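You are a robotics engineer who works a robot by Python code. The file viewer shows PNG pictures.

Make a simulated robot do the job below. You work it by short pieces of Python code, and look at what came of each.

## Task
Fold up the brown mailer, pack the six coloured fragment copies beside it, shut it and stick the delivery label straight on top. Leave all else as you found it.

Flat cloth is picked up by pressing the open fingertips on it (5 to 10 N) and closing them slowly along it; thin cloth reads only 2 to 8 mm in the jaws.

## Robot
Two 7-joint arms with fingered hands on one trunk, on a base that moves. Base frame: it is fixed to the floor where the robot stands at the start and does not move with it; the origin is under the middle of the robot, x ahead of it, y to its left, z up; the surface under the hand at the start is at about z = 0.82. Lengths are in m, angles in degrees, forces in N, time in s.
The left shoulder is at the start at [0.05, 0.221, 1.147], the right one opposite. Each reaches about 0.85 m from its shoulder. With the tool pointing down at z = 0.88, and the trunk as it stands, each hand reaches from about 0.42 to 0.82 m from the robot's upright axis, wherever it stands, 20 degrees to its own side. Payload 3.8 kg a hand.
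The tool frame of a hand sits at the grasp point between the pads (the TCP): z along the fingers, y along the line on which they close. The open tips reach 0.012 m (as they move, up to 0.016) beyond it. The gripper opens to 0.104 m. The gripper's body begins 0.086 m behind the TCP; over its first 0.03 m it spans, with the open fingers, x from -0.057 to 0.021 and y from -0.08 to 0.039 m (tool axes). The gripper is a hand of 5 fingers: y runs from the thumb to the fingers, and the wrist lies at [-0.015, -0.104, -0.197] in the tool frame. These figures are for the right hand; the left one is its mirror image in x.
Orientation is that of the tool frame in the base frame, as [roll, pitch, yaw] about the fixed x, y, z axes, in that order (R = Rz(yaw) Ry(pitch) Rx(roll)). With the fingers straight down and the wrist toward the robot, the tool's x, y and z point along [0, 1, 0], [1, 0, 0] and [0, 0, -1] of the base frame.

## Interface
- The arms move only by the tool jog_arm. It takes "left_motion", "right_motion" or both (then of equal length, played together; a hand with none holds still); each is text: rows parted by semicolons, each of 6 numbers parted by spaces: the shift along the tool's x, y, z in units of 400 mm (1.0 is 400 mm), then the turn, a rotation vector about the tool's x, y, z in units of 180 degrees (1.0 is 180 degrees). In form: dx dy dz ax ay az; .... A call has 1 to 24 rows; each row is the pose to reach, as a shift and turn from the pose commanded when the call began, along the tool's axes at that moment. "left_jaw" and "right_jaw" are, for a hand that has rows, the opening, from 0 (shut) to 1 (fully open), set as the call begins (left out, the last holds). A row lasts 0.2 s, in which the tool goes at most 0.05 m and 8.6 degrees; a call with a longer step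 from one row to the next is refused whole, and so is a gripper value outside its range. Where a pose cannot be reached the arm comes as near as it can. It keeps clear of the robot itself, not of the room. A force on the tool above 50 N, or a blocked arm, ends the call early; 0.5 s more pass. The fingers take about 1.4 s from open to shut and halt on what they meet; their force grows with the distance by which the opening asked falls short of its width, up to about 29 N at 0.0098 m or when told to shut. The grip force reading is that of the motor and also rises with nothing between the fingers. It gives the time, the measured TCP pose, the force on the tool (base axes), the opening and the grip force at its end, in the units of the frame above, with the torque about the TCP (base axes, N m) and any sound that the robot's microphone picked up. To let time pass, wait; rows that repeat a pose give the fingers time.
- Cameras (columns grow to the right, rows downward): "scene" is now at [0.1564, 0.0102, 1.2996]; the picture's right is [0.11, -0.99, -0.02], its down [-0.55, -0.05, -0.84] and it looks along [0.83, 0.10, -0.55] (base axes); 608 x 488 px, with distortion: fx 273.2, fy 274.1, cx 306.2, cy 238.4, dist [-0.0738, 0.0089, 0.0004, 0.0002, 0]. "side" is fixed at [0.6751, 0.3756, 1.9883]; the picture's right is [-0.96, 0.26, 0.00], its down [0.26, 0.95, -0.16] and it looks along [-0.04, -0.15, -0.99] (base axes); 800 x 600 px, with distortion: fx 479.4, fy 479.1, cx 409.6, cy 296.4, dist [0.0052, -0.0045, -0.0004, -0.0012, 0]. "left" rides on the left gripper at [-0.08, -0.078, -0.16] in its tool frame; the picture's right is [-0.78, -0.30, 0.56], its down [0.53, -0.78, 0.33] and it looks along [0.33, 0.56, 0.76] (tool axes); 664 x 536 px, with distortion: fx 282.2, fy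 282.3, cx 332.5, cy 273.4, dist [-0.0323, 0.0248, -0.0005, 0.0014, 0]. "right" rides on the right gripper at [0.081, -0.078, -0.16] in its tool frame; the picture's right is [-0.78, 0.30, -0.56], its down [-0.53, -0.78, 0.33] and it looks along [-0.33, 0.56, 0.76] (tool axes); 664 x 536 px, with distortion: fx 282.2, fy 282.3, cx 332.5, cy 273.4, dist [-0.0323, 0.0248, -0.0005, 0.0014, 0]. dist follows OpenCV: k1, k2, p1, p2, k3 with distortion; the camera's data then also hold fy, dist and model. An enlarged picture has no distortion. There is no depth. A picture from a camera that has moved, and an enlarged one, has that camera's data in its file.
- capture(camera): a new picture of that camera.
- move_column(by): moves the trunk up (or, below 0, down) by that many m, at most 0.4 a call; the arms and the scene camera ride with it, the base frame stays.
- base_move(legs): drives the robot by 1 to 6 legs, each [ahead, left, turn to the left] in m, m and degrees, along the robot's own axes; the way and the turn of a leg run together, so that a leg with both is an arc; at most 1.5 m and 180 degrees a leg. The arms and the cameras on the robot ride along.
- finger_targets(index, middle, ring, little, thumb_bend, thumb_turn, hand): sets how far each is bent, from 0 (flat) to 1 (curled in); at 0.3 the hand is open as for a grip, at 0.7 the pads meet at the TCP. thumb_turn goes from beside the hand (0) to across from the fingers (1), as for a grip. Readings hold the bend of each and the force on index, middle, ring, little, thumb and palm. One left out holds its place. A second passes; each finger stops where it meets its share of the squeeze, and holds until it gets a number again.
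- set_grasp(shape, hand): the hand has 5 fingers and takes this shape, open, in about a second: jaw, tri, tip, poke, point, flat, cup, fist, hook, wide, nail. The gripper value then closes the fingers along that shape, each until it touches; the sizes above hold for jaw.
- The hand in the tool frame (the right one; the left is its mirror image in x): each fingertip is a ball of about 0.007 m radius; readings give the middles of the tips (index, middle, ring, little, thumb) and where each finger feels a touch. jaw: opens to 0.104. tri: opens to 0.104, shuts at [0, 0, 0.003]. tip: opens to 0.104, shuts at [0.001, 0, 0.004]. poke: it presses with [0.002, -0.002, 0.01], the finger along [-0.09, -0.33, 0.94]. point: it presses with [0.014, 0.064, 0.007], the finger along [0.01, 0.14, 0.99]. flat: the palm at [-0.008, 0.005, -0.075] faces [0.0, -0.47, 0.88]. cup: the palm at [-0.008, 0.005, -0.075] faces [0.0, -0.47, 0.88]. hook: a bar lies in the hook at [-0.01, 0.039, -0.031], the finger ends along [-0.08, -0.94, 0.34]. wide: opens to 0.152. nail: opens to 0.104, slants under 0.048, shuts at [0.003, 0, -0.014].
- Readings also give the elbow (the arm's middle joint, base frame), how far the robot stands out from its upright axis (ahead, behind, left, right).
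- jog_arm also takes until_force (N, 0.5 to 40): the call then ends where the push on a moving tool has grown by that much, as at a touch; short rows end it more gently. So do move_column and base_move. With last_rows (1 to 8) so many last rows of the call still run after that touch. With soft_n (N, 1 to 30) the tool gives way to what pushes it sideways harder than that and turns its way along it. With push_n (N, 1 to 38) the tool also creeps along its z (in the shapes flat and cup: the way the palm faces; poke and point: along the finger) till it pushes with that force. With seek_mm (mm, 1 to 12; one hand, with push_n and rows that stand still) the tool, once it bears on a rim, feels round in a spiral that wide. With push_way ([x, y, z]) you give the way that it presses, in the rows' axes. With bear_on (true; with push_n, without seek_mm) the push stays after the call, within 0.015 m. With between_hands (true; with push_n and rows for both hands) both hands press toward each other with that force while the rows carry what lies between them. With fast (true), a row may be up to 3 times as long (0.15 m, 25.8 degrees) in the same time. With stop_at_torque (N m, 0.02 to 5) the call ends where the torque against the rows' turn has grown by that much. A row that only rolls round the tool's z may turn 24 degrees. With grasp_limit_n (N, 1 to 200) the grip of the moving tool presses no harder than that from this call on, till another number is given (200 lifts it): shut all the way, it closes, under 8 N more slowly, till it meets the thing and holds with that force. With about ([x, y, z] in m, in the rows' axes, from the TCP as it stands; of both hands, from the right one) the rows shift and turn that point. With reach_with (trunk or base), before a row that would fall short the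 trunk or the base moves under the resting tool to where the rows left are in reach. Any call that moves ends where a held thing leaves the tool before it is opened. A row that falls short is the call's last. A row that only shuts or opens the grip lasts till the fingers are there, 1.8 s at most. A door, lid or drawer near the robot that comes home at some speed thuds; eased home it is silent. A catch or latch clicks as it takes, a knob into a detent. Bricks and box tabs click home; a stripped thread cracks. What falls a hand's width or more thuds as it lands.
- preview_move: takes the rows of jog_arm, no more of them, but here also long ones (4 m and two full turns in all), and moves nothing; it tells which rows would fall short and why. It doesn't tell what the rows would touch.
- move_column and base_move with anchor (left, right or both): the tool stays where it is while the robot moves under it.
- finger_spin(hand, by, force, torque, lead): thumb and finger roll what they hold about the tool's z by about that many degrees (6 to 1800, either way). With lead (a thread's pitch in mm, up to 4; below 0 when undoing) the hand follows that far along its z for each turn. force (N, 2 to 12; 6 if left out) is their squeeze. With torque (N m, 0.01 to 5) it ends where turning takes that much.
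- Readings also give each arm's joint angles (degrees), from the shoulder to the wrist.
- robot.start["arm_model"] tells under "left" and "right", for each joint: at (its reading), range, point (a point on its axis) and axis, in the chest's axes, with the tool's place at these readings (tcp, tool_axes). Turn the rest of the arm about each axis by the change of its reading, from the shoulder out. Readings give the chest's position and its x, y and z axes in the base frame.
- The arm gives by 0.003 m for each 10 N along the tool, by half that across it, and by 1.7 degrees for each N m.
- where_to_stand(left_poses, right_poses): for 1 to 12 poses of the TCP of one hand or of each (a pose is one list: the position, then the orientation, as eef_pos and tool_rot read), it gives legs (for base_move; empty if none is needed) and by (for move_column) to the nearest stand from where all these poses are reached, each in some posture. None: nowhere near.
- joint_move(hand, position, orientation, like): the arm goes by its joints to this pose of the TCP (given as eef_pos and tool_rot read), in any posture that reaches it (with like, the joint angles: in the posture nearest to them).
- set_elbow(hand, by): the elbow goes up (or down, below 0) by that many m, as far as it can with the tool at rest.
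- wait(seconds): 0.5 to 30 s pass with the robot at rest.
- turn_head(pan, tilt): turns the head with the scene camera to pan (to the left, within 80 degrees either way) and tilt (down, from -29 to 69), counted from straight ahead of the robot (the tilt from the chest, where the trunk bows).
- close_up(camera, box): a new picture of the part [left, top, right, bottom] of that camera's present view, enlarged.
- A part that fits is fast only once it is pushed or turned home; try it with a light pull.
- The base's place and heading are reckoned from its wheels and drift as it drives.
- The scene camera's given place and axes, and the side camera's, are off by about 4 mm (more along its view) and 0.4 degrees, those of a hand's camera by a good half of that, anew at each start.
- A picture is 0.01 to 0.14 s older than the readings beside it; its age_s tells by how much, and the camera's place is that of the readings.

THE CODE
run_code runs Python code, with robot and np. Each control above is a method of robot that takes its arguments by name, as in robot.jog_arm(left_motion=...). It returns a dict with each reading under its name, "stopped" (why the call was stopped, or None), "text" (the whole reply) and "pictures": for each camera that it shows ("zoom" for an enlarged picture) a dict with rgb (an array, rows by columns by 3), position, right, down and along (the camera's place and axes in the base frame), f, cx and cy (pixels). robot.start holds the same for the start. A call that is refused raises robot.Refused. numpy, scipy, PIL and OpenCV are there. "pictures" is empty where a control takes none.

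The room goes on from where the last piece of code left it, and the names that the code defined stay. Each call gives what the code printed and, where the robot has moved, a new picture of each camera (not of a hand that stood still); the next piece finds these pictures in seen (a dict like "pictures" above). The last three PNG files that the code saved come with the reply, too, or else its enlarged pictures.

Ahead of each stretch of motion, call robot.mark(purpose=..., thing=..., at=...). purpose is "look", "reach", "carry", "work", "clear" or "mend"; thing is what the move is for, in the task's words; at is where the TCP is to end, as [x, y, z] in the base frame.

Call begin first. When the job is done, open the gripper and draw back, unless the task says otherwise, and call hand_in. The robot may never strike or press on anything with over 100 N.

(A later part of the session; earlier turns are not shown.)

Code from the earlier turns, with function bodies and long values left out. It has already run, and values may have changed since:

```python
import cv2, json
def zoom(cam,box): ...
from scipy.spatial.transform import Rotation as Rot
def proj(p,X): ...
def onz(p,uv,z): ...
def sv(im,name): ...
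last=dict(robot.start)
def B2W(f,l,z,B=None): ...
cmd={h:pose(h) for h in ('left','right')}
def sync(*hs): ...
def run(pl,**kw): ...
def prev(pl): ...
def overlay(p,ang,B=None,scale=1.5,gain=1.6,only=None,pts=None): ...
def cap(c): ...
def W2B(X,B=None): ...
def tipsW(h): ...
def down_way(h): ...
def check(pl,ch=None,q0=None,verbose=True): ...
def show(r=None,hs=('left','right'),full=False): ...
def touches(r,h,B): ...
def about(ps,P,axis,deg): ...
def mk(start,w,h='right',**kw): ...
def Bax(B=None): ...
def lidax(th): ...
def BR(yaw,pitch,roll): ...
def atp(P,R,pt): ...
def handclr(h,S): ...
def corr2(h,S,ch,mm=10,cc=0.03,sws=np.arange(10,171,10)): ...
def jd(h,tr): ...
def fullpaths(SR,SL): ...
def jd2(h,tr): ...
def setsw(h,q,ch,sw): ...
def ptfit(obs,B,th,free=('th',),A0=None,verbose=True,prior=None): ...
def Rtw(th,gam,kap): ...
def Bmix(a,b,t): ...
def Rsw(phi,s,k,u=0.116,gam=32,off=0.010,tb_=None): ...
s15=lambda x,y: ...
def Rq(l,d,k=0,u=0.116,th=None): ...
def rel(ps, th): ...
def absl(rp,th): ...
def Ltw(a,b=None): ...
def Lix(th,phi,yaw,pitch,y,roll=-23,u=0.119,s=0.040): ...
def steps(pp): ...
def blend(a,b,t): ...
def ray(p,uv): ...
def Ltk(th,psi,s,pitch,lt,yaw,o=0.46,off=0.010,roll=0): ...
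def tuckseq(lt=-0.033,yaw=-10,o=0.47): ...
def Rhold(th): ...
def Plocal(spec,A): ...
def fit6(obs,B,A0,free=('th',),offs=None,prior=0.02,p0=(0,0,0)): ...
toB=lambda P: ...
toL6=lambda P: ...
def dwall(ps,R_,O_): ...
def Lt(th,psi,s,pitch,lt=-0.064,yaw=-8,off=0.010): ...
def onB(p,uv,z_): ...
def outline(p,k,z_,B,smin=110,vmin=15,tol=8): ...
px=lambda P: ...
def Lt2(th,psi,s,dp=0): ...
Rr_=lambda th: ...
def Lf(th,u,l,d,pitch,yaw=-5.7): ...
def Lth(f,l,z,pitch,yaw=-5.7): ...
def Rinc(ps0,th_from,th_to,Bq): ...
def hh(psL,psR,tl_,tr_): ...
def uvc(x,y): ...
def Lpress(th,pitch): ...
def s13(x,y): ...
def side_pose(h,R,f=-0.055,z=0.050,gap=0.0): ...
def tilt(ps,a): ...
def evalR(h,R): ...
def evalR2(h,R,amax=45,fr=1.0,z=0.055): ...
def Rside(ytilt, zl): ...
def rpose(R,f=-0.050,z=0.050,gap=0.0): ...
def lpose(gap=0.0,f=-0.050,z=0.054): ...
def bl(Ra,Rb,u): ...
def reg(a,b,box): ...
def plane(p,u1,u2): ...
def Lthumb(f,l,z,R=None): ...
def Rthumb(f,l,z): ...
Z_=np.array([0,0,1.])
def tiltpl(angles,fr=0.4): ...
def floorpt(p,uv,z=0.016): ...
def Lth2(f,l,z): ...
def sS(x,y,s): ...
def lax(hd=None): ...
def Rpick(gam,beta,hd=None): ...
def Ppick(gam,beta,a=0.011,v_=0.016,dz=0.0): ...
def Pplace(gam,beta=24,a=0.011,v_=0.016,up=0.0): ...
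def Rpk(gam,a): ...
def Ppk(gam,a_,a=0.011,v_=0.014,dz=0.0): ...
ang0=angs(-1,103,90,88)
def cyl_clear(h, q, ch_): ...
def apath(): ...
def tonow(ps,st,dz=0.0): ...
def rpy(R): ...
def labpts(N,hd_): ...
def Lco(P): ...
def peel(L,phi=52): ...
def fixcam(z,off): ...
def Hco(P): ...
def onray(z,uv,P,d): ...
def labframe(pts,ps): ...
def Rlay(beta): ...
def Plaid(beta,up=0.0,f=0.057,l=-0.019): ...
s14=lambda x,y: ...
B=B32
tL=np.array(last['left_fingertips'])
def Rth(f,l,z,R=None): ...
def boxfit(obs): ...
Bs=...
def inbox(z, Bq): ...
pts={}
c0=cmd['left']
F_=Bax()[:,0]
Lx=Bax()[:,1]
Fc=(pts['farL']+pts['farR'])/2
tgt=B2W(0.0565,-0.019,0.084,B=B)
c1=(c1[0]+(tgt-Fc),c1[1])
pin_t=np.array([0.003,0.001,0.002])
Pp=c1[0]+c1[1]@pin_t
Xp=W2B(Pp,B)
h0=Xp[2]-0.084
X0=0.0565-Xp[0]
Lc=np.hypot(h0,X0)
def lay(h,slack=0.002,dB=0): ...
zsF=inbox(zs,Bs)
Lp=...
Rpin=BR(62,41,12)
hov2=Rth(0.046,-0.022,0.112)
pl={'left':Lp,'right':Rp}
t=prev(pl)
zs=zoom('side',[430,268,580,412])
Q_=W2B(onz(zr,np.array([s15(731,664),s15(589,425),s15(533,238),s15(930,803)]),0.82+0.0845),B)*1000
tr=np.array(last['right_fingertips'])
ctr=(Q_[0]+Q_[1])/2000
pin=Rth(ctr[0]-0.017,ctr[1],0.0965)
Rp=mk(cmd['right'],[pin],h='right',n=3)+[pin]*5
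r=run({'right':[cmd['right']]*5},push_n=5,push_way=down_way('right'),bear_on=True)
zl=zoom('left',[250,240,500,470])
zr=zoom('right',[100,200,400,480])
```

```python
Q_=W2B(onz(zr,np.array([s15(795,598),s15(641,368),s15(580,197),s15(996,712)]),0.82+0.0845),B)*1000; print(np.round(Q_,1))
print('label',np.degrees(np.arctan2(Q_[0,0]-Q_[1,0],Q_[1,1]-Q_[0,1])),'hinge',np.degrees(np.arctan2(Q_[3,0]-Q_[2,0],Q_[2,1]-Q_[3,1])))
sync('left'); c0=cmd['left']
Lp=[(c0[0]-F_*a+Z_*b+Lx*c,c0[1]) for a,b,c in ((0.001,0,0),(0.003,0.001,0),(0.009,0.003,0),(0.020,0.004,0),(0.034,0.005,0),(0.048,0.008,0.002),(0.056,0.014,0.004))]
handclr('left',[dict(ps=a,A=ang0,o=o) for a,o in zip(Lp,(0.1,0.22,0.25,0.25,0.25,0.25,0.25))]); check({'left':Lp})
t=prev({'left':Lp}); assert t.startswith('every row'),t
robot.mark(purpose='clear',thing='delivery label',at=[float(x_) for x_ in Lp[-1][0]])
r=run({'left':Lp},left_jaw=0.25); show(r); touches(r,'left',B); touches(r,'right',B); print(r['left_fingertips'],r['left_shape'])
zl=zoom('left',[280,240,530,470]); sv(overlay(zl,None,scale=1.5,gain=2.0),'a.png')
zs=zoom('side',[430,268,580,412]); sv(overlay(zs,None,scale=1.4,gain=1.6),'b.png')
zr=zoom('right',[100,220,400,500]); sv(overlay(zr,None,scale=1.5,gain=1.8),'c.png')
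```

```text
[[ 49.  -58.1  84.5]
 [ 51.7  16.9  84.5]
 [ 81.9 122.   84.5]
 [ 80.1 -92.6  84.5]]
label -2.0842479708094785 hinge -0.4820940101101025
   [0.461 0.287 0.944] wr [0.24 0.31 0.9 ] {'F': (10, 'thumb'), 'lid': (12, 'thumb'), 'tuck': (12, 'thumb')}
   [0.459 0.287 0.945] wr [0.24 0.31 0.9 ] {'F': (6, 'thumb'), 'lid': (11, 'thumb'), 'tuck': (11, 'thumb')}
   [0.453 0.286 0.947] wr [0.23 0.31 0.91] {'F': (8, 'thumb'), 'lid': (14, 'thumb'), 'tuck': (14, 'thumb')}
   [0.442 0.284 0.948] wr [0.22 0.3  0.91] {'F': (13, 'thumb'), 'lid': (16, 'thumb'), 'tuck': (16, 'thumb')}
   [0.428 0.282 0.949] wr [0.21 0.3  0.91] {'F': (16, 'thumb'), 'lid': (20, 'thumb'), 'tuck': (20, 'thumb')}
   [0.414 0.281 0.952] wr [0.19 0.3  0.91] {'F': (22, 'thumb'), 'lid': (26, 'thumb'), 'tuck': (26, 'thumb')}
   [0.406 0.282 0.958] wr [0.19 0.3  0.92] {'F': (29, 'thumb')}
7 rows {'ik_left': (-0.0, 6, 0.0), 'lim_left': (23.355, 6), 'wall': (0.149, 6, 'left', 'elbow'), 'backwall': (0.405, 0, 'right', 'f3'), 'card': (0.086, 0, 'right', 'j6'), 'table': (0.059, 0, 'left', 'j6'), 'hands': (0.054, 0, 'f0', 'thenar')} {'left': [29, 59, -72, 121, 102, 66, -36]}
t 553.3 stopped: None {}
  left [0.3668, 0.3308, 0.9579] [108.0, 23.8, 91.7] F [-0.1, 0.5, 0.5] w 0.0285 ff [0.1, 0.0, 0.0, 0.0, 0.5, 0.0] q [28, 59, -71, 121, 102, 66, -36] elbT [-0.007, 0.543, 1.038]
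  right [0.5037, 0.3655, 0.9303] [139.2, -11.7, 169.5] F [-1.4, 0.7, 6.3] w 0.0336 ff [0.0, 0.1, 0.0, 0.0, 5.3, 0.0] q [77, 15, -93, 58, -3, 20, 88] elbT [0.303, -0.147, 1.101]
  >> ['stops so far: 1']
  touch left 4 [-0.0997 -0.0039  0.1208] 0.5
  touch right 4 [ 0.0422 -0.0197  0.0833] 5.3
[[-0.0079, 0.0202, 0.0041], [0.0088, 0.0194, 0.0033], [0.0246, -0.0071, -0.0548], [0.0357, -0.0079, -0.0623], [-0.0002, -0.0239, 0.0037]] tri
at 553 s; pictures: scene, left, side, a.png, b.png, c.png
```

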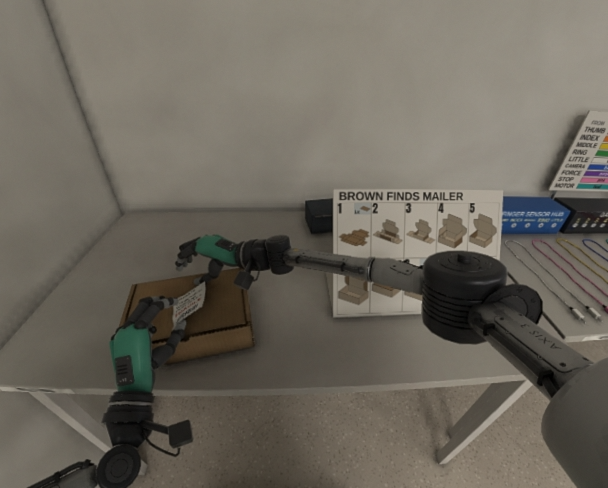

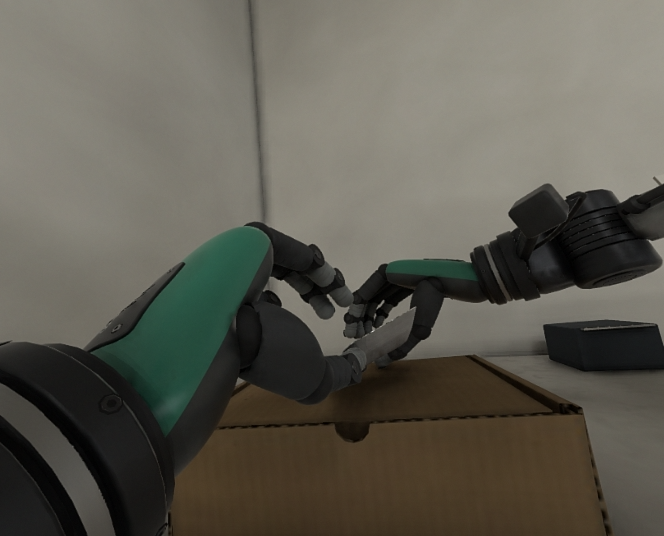

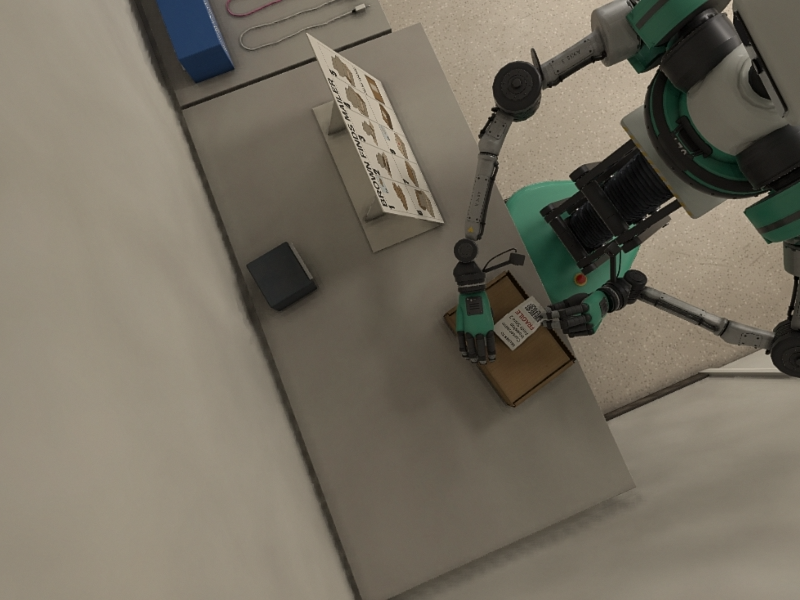

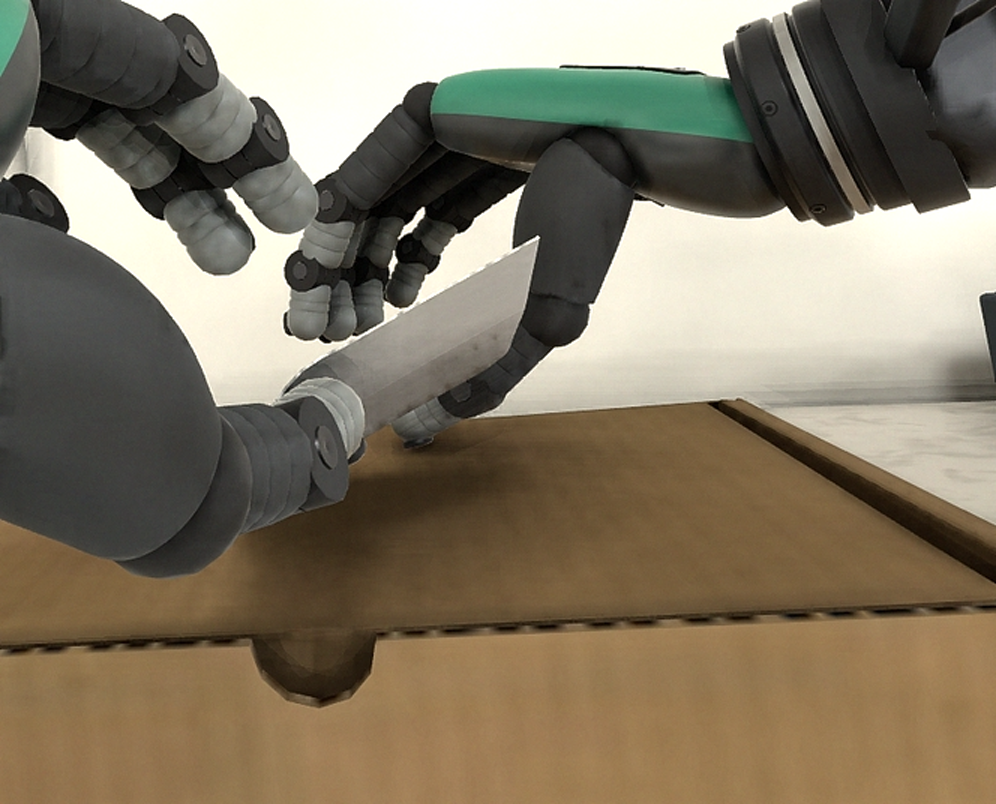

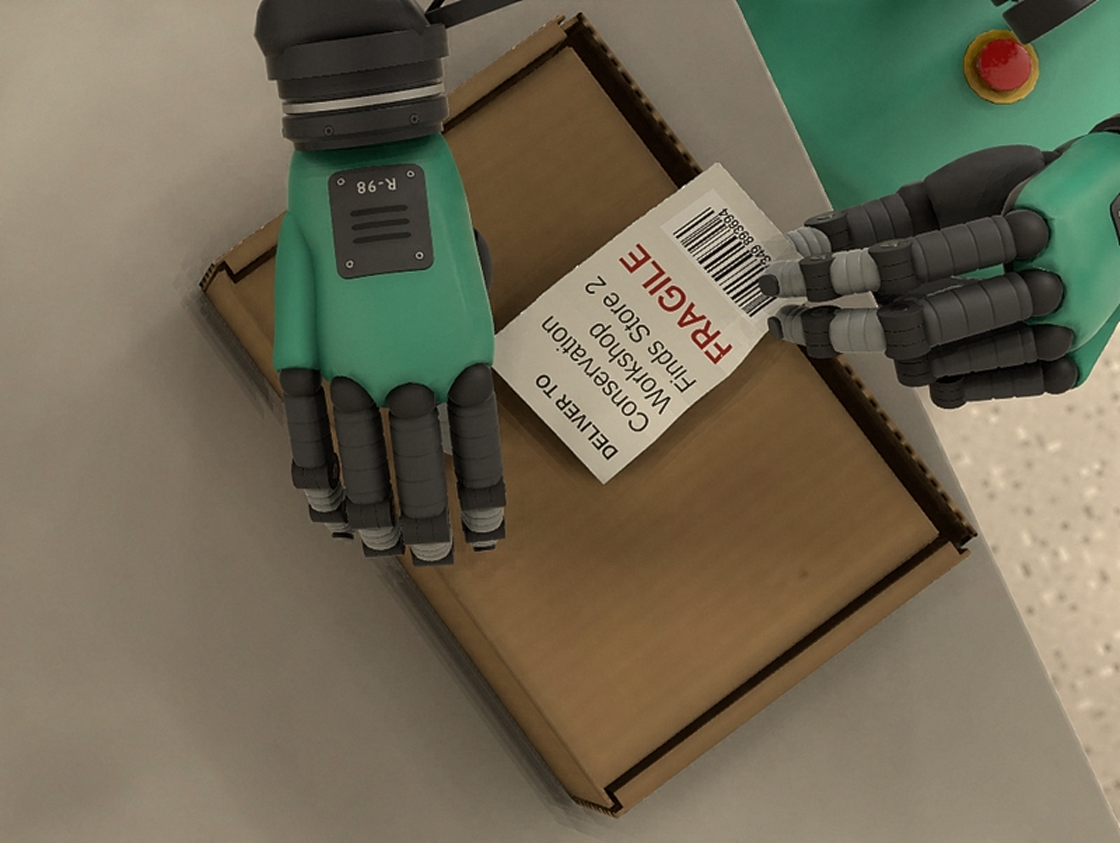

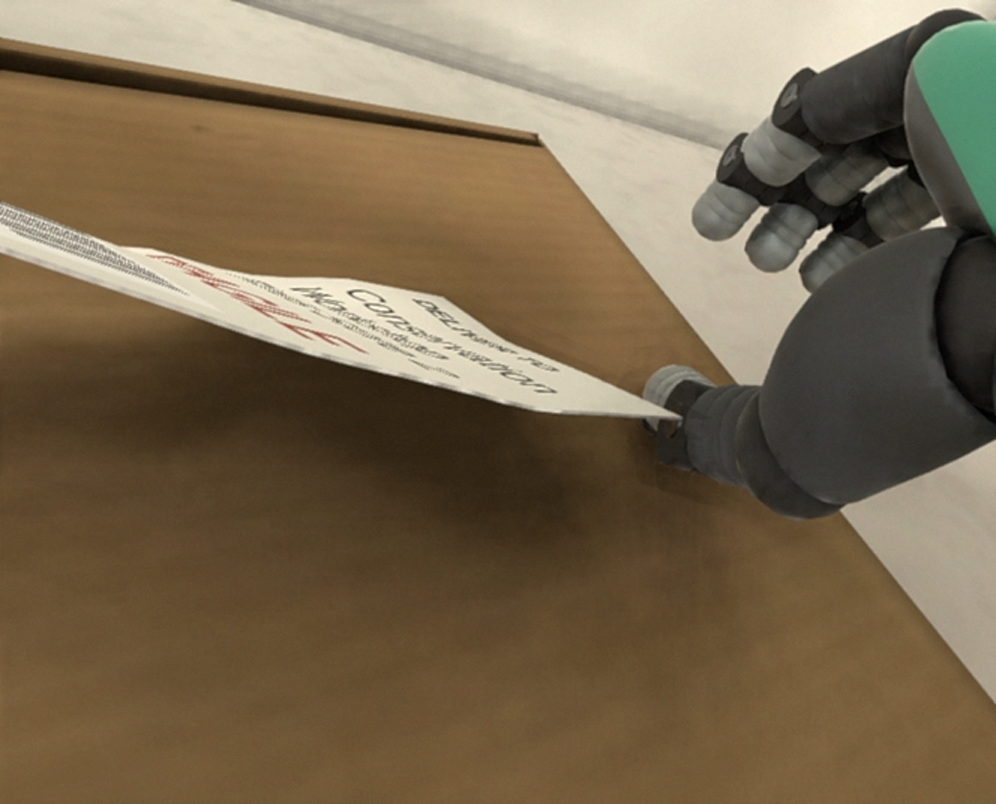

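```python
print(r['text'][:200]); print(np.round(W2B(tipsW('left'),B)*1000,1), r['left_touch'])
zl1=zoom('left',[325,295,425,385]); sv(overlay(zl1,None,scale=1.5,gain=2.2),'a.png')
zs1=zoom('side',[505,285,565,345]); sv(overlay(zs1,None,scale=1.3,gain=1.7),'b.png')
zc1=zoom('scene',[150,270,220,340]); sv(overlay(zc1,None,scale=1.8,gain=1.9),'c.png')
```

```text
time_s: 553.3
left_eef_pos: [0.3668, 0.3308, 0.9579]
left_tool_rot: [108.0, 23.8, 91.7]
left_wrist_force: [-0.1, 0.5, 0.5]
left_wrist_torque: [0.0, 0.02, 0.01]
left_width: 0.0285
left_grasp_force: 0.0
[[ -84.6   -4.3  157.5]
 [ -81.5   10.5  150.3]
 [-139.6   38.5  137.3]
 [-143.8   50.9  134.2]
 [-100.7  -10.   116.1]] [None, None, None, None, [0.0036, -0.0177, 0.001]]
at 553 s; pictures: a.png, b.png, c.png
```

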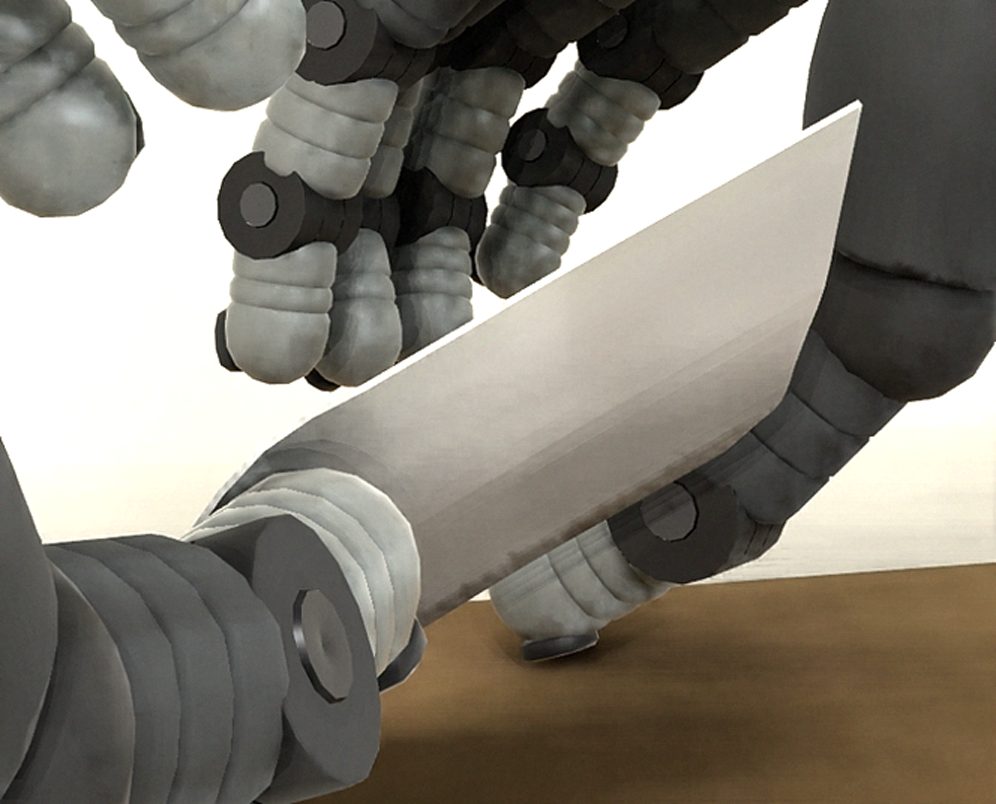

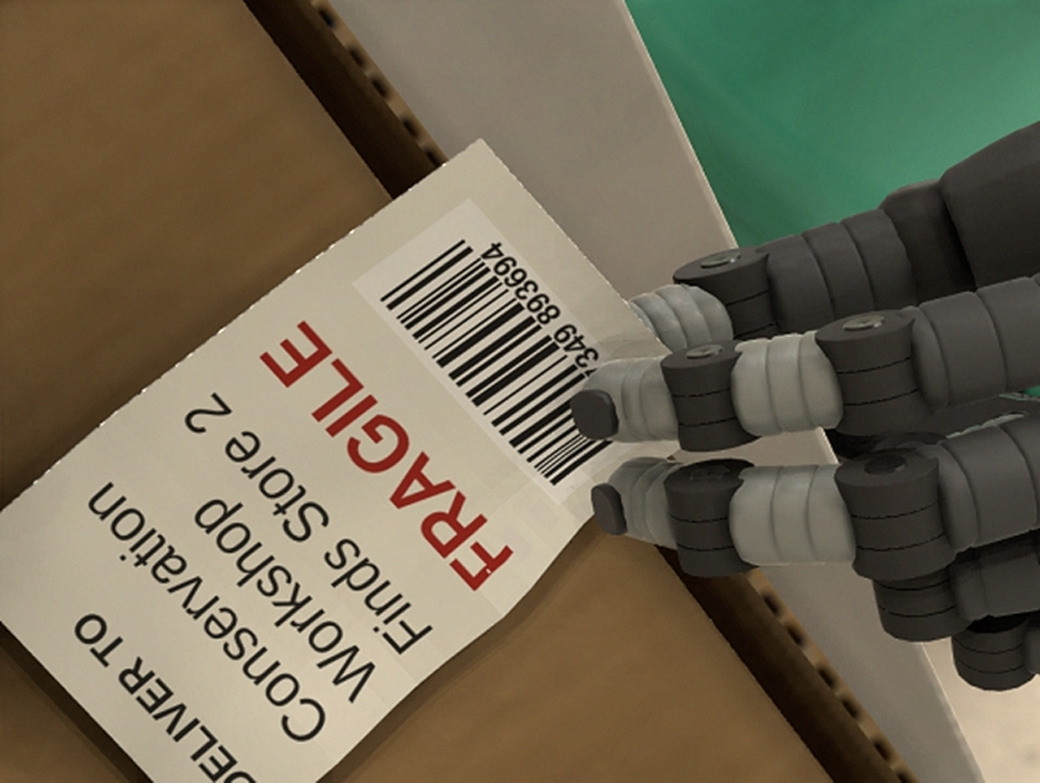

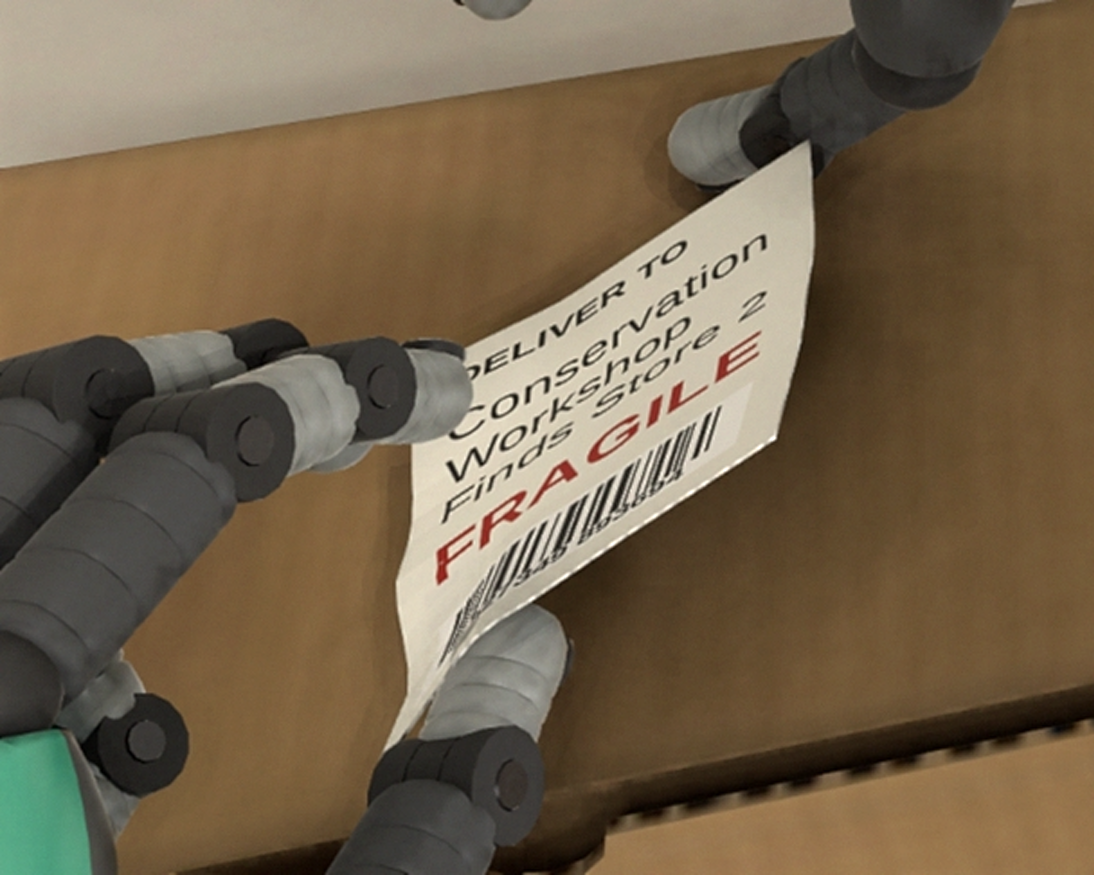

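```python
zr1=zoom('right',[0,170,230,370]); sv(overlay(zr1,None,scale=1.7,gain=1.9),'a.png')
pr3=cap('right'); sv(overlay(pr3,None,scale=1.5,gain=1.8),'b.png')
```

```text
at 553 s; pictures: a.png, b.png
```

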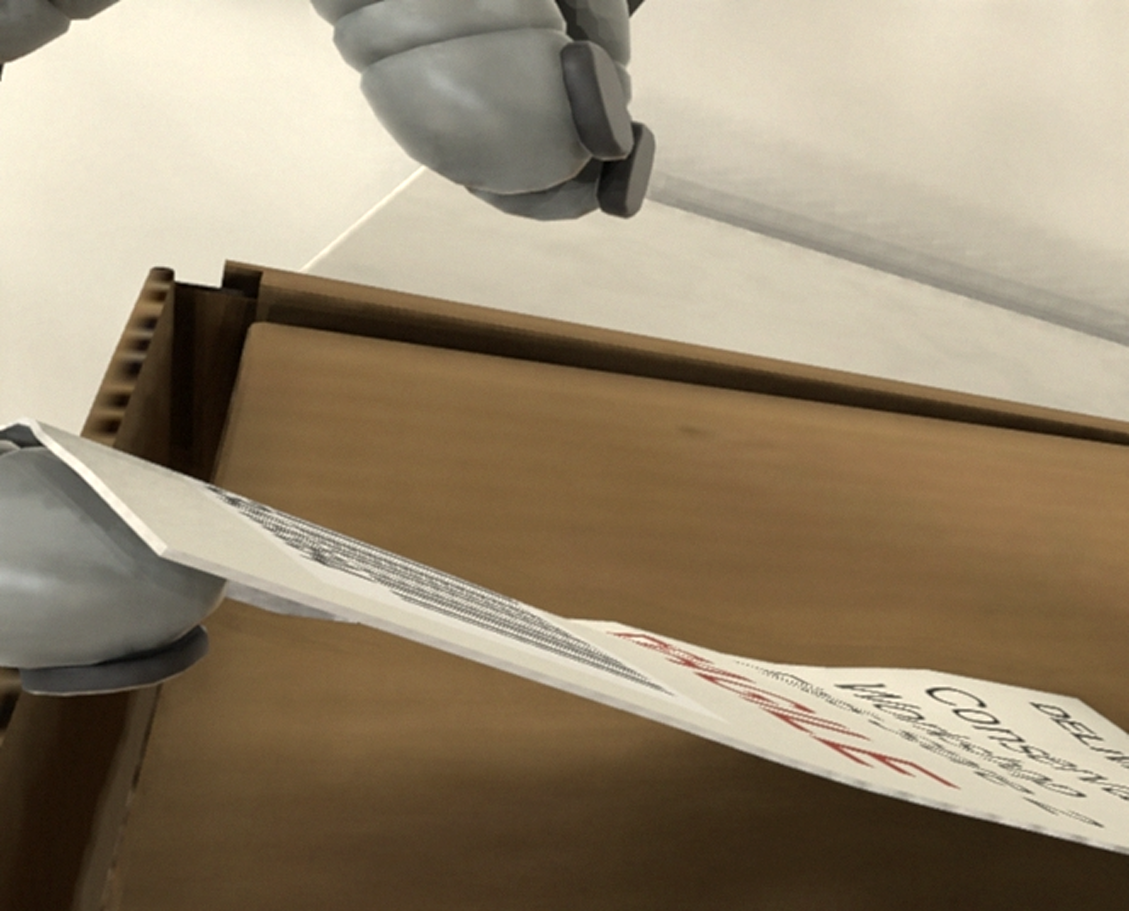

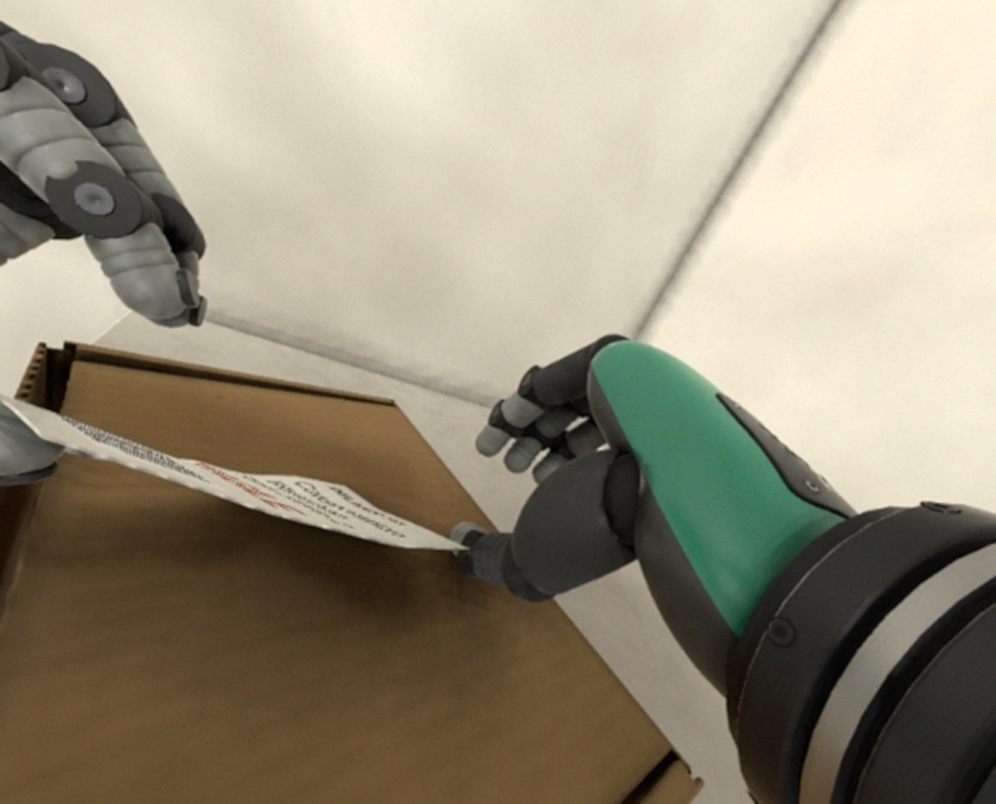

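```python
pS=cap('scene'); pl_=cap('left'); pr_=cap('right'); ps_=cap('side')
zs=zoom('side',[420,258,600,422])
sv(cv2.resize(np.clip(np.asarray(zs['rgb'])*1.3,0,255).astype('uint8'),None,fx=1.4,fy=1.4,interpolation=cv2.INTER_CUBIC),'a.png')
sv(cv2.resize(np.asarray(pl_['rgb']),None,fx=1.5,fy=1.5,interpolation=cv2.INTER_CUBIC),'b.png')
sv(cv2.resize(np.asarray(pr_['rgb']),None,fx=1.5,fy=1.5,interpolation=cv2.INTER_CUBIC),'c.png')
print(np.asarray(zs['rgb']).shape)
print(last.keys())
print(last['left_fingertips'],last['right_fingertips'])
```

```text
(602, 800, 3)
dict_keys(['stopped', 'text', 'time_s', 'left_eef_pos', 'left_tool_rot', 'left_wrist_force', 'left_wrist_torque', 'left_width', 'left_grasp_force', 'left_shape', 'left_bend', 'left_finger forces', 'left_fingertips', 'left_joint angles', 'left_elbow', 'right_eef_pos', 'right_tool_rot', 'right_wrist_force', 'right_wrist_torque', 'right_width', 'right_grasp_force', 'right_shape', 'right_bend', 'right_finger forces', 'right_fingertips', 'right_joint angles', 'right_elbow', 'trunk travel left (down, up)', 'robot x, y, heading', 'stands out', 'chest position', 'chest axes', 'head pan, tilt', 'pictures', 'arm_model', "right joints allow a turn about the tool's z of", "left joints allow a turn about the tool's z of", 'left_mean force', 'right_mean force', 'right_still pressing with', 'right_touch', 'left_touch', 'left hand out of reach, approached as far as the arm can', 'stopped in row 4 (right hand)', 'left_still pressing with', 'heard', 'stopped in row 5 (right hand)', 'stops so far', 'stopped in leg 1', 'stopped in row 4 (left hand)'])
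[[-0.0079, 0.0202, 0.0041], [0.0088, 0.0194, 0.0033], [0.0246, -0.0071, -0.0548], [0.0357, -0.0079, -0.0623], [-0.0002, -0.0239, 0.0037]] [[0.0058, 0.0231, 0.0041], [-0.0113, 0.024, 0.0029], [-0.0272, 0.0245, 0.0], [-0.0425, 0.0261, -0.0126], [-0.0009, -0.0251, 0.0029]]
at 553 s; pictures: a.png, b.png, c.png
```

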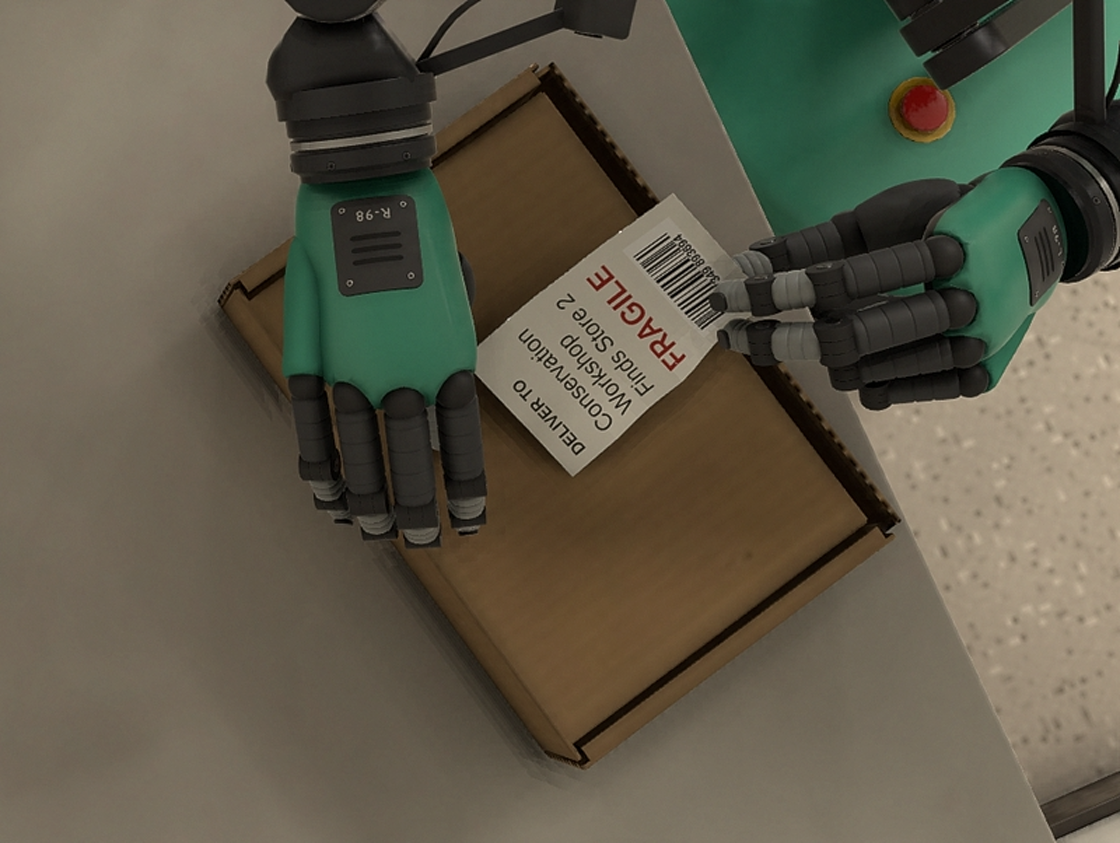

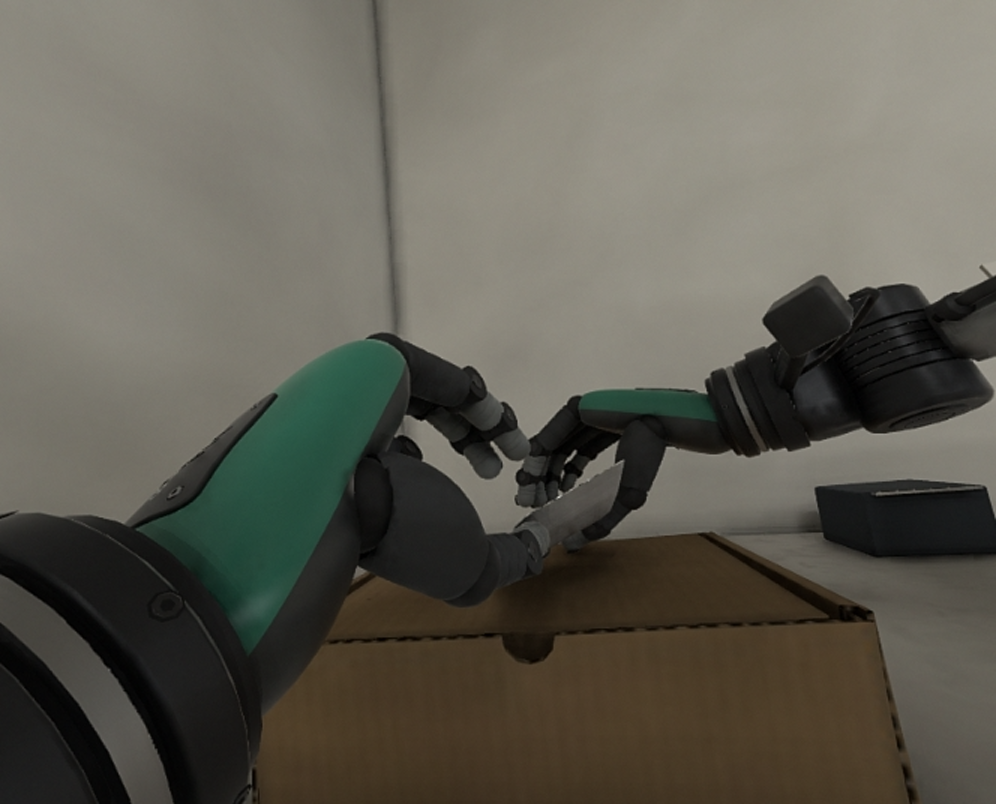

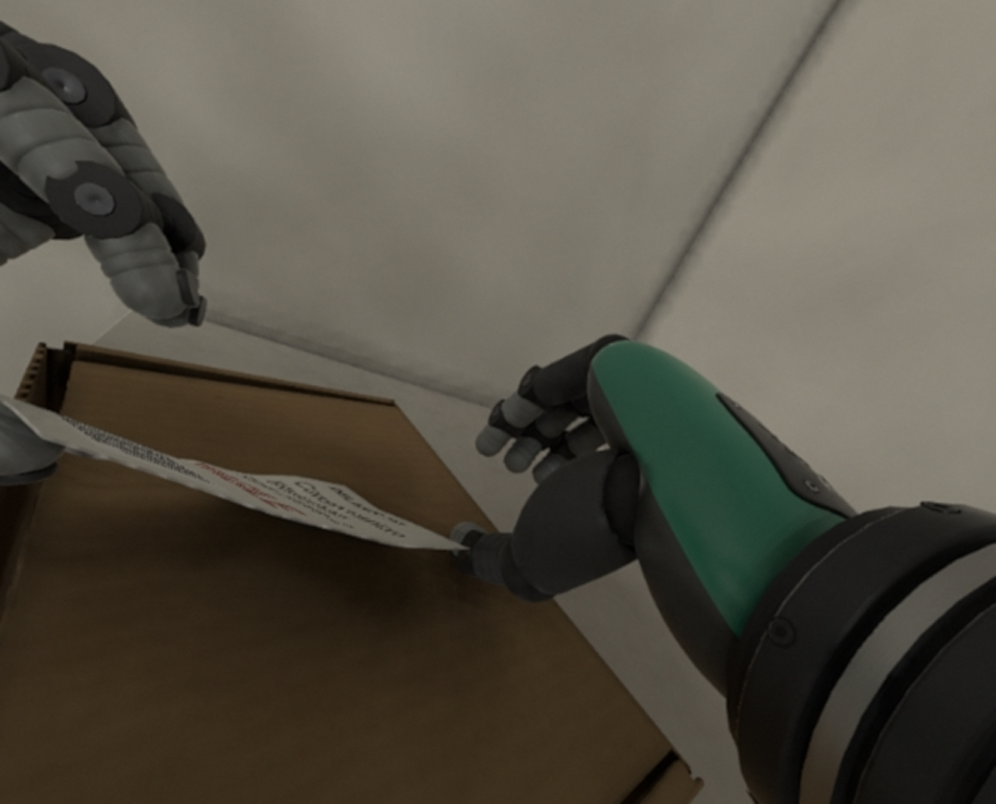

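```python
zl=zoom('left',[200,270,620,540-4])
zr=zoom('right',[0,200,340,460])
sv(overlay(zl,None,B,scale=1.5,gain=1.8),'a.png'); sv(overlay(zr,None,B,scale=1.5,gain=1.8),'b.png')
zc=zoom('scene',[150,150,450,390]); sv(overlay(zc,None,B,scale=1.5,gain=1.4),'c.png')
print([np.asarray(z['rgb']).shape for z in (zl,zr,zc)])
```

```text
[(536, 664, 3), (536, 664, 3), (486, 608, 3)]
at 553 s; pictures: a.png, b.png, c.png
```

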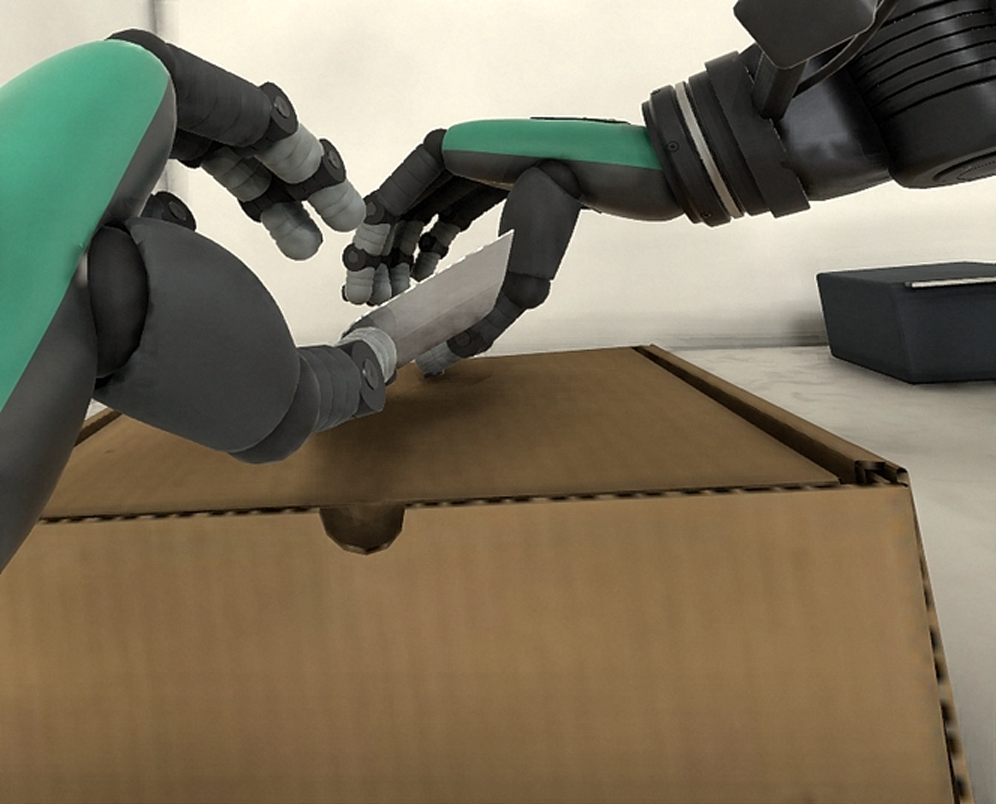

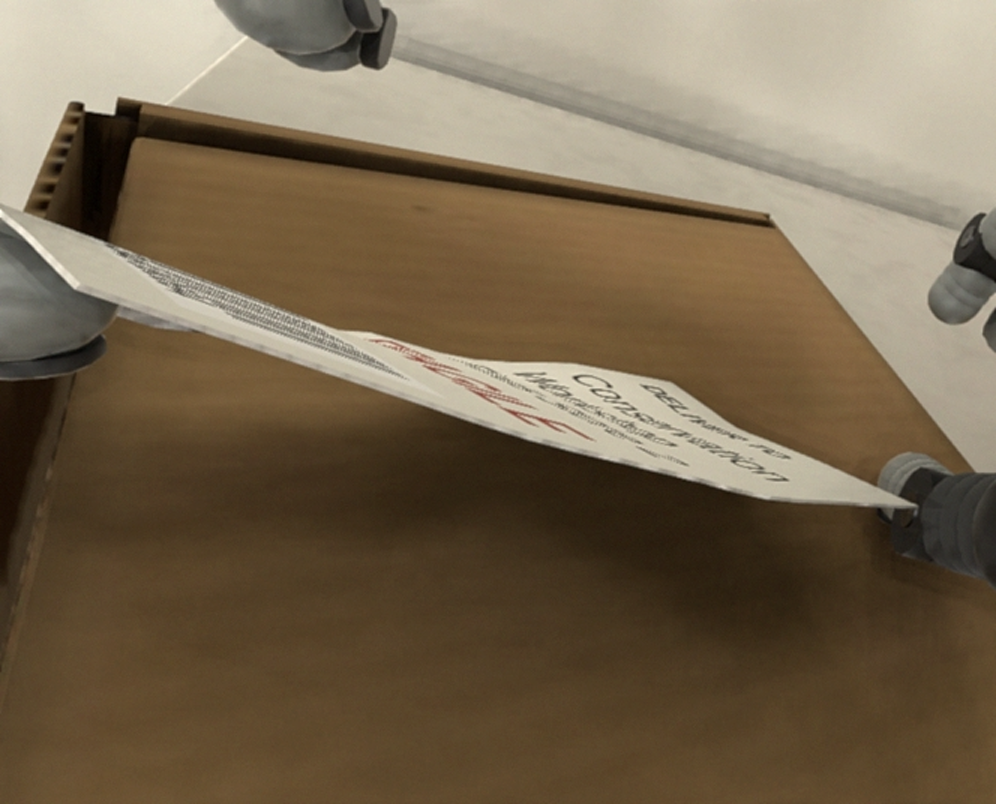

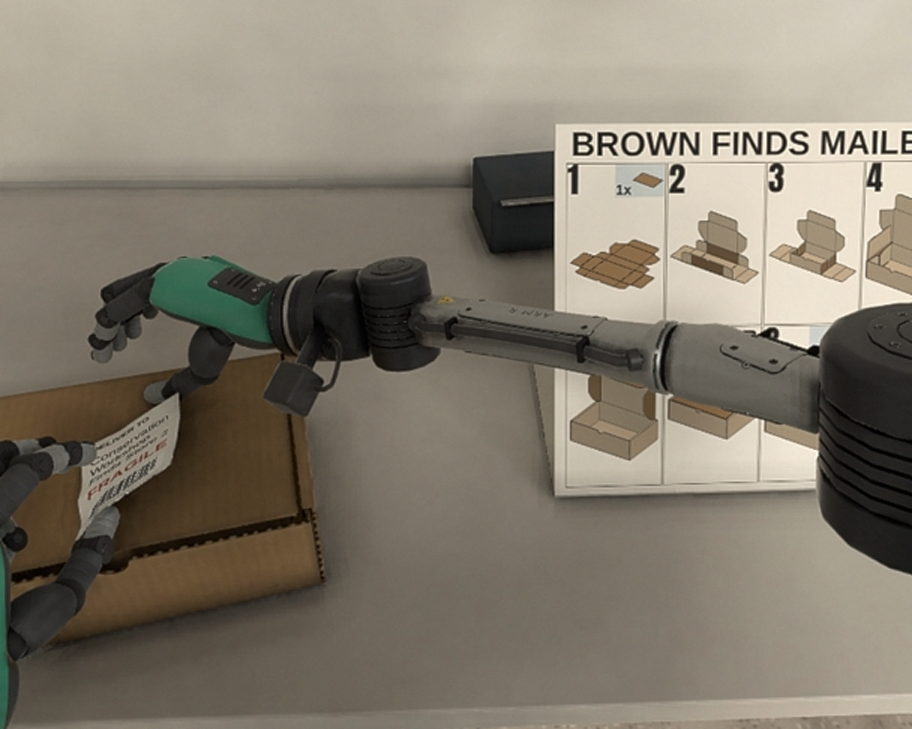

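```python
obs_s=[(zs,s14(545,90),('b',-0.079,-0.1175,0.082)),(zs,s14(867,520),('b',-0.079,0.1175,0.082)),
       (zs,s14(533,67),('b',-0.085,-0.1295,0.084)),(zs,s14(893,537),('b',-0.085,0.1295,0.084)),(zs,s14(585,767),('b',0.085,0.1295,0.084)),(zs,s14(220,303),('b',0.085,-0.1295,0.084))]
Bs=boxfit(obs_s)
obs_h=[(zl,s15(907,470),('b',-0.085,-0.1295,0.084)),(zl,s15(655,345),('b',0.085,-0.1295,0.084)),
       (zr,s15(120,99),('b',-0.085,0.1295,0.084)),(zr,s15(768,213),('b',0.085,0.1295,0.084)),(zr,s15(134,138),('b',-0.079,0.1175,0.082))]
Bh=boxfit(obs_h)
print(B)
print(np.array(Bs[0])-np.array(Bh[0]),Bs[1]-Bh[1])
```

```text
[0.4366 0.3622] 20.83 {'th': 0.0, 'dR': 0.0, 'dL': 0.0, 'tk': 0.0} res mm [[-4.5, 3.3], [-0.6, 1.0], [-1.3, 0.2], [1.0, -0.4], [1.8, 2.1], [3.5, -6.2]]
[0.4417 0.35  ] 18.0 {'th': 0.0, 'dR': 0.0, 'dL': 0.0, 'tk': 0.0} res mm [[-1.6, -3.4], [2.3, -2.1], [-3.2, -1.8], [2.2, 1.2], [1.6, -2.5]]
(array([0.45645949, 0.36015417]), np.float64(17.159704223445992))
[-0.00510752  0.01213024] 2.83399435533212
at 553 s; pictures: none, as the robot has not moved
```

```python
obs_s=[(zs,s14(545,90),('b',-0.079,-0.1175,0.082)),(zs,s14(867,520),('b',-0.079,0.1175,0.082)),
       (zs,s14(533,67),('b',-0.085,-0.1295,0.084)),(zs,s14(893,537),('b',-0.085,0.1295,0.084)),(zs,s14(585,767),('b',0.085,0.1295,0.084)),(zs,s14(231,281),('b',0.085,-0.1295,0.084))]
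Bs=boxfit(obs_s)
def rect(Bq,z=0.084,f=0.085,l=0.1295): return np.array([B2W(a*f,b*l,z,B=Bq) for a,b in [(-1,-1),(-1,1),(1,1),(1,-1)]])
def drawpoly(p,polys,scale=1.4,gain=1.4,cols=None):
    im=cv2.resize(np.clip(np.asarray(p['rgb'])*gain,0,255).astype('uint8'),None,fx=scale,fy=scale,interpolation=cv2.INTER_CUBIC)
    for j,v in enumerate(polys):
        vv=np.vstack([v,v[:1]]); d=np.vstack([vv[i]+np.linspace(0,1,6)[:,None]*(vv[i+1]-vv[i]) for i in range(len(v))])
        uv=(proj(p,d)+0.5)*scale-0.5
        cv2.polylines(im,[np.round(uv*16).astype('int32')],False,(cols or [(0,255,255),(255,0,255),(255,255,0)])[j%3],1,cv2.LINE_AA,4)
    return im
sv(drawpoly(zs,[rect(Bs),rect(Bs,z=0)]),'a.png')
sv(drawpoly(zl,[rect(Bh),rect(Bh,z=0)],1.5,1.8),'b.png')
sv(drawpoly(zr,[rect(Bh),rect(Bh,z=0)],1.5,1.8),'c.png')
```

```text
[0.4354 0.3605] 20.06 {'th': 0.0, 'dR': 0.0, 'dL': 0.0, 'tk': 0.0} res mm [[-2.0, 1.3], [-0.7, 0.9], [1.4, -1.8], [0.9, -0.3], [0.2, 0.1], [-0.0, -0.2]]
at 553 s; pictures: a.png, b.png, c.png
```

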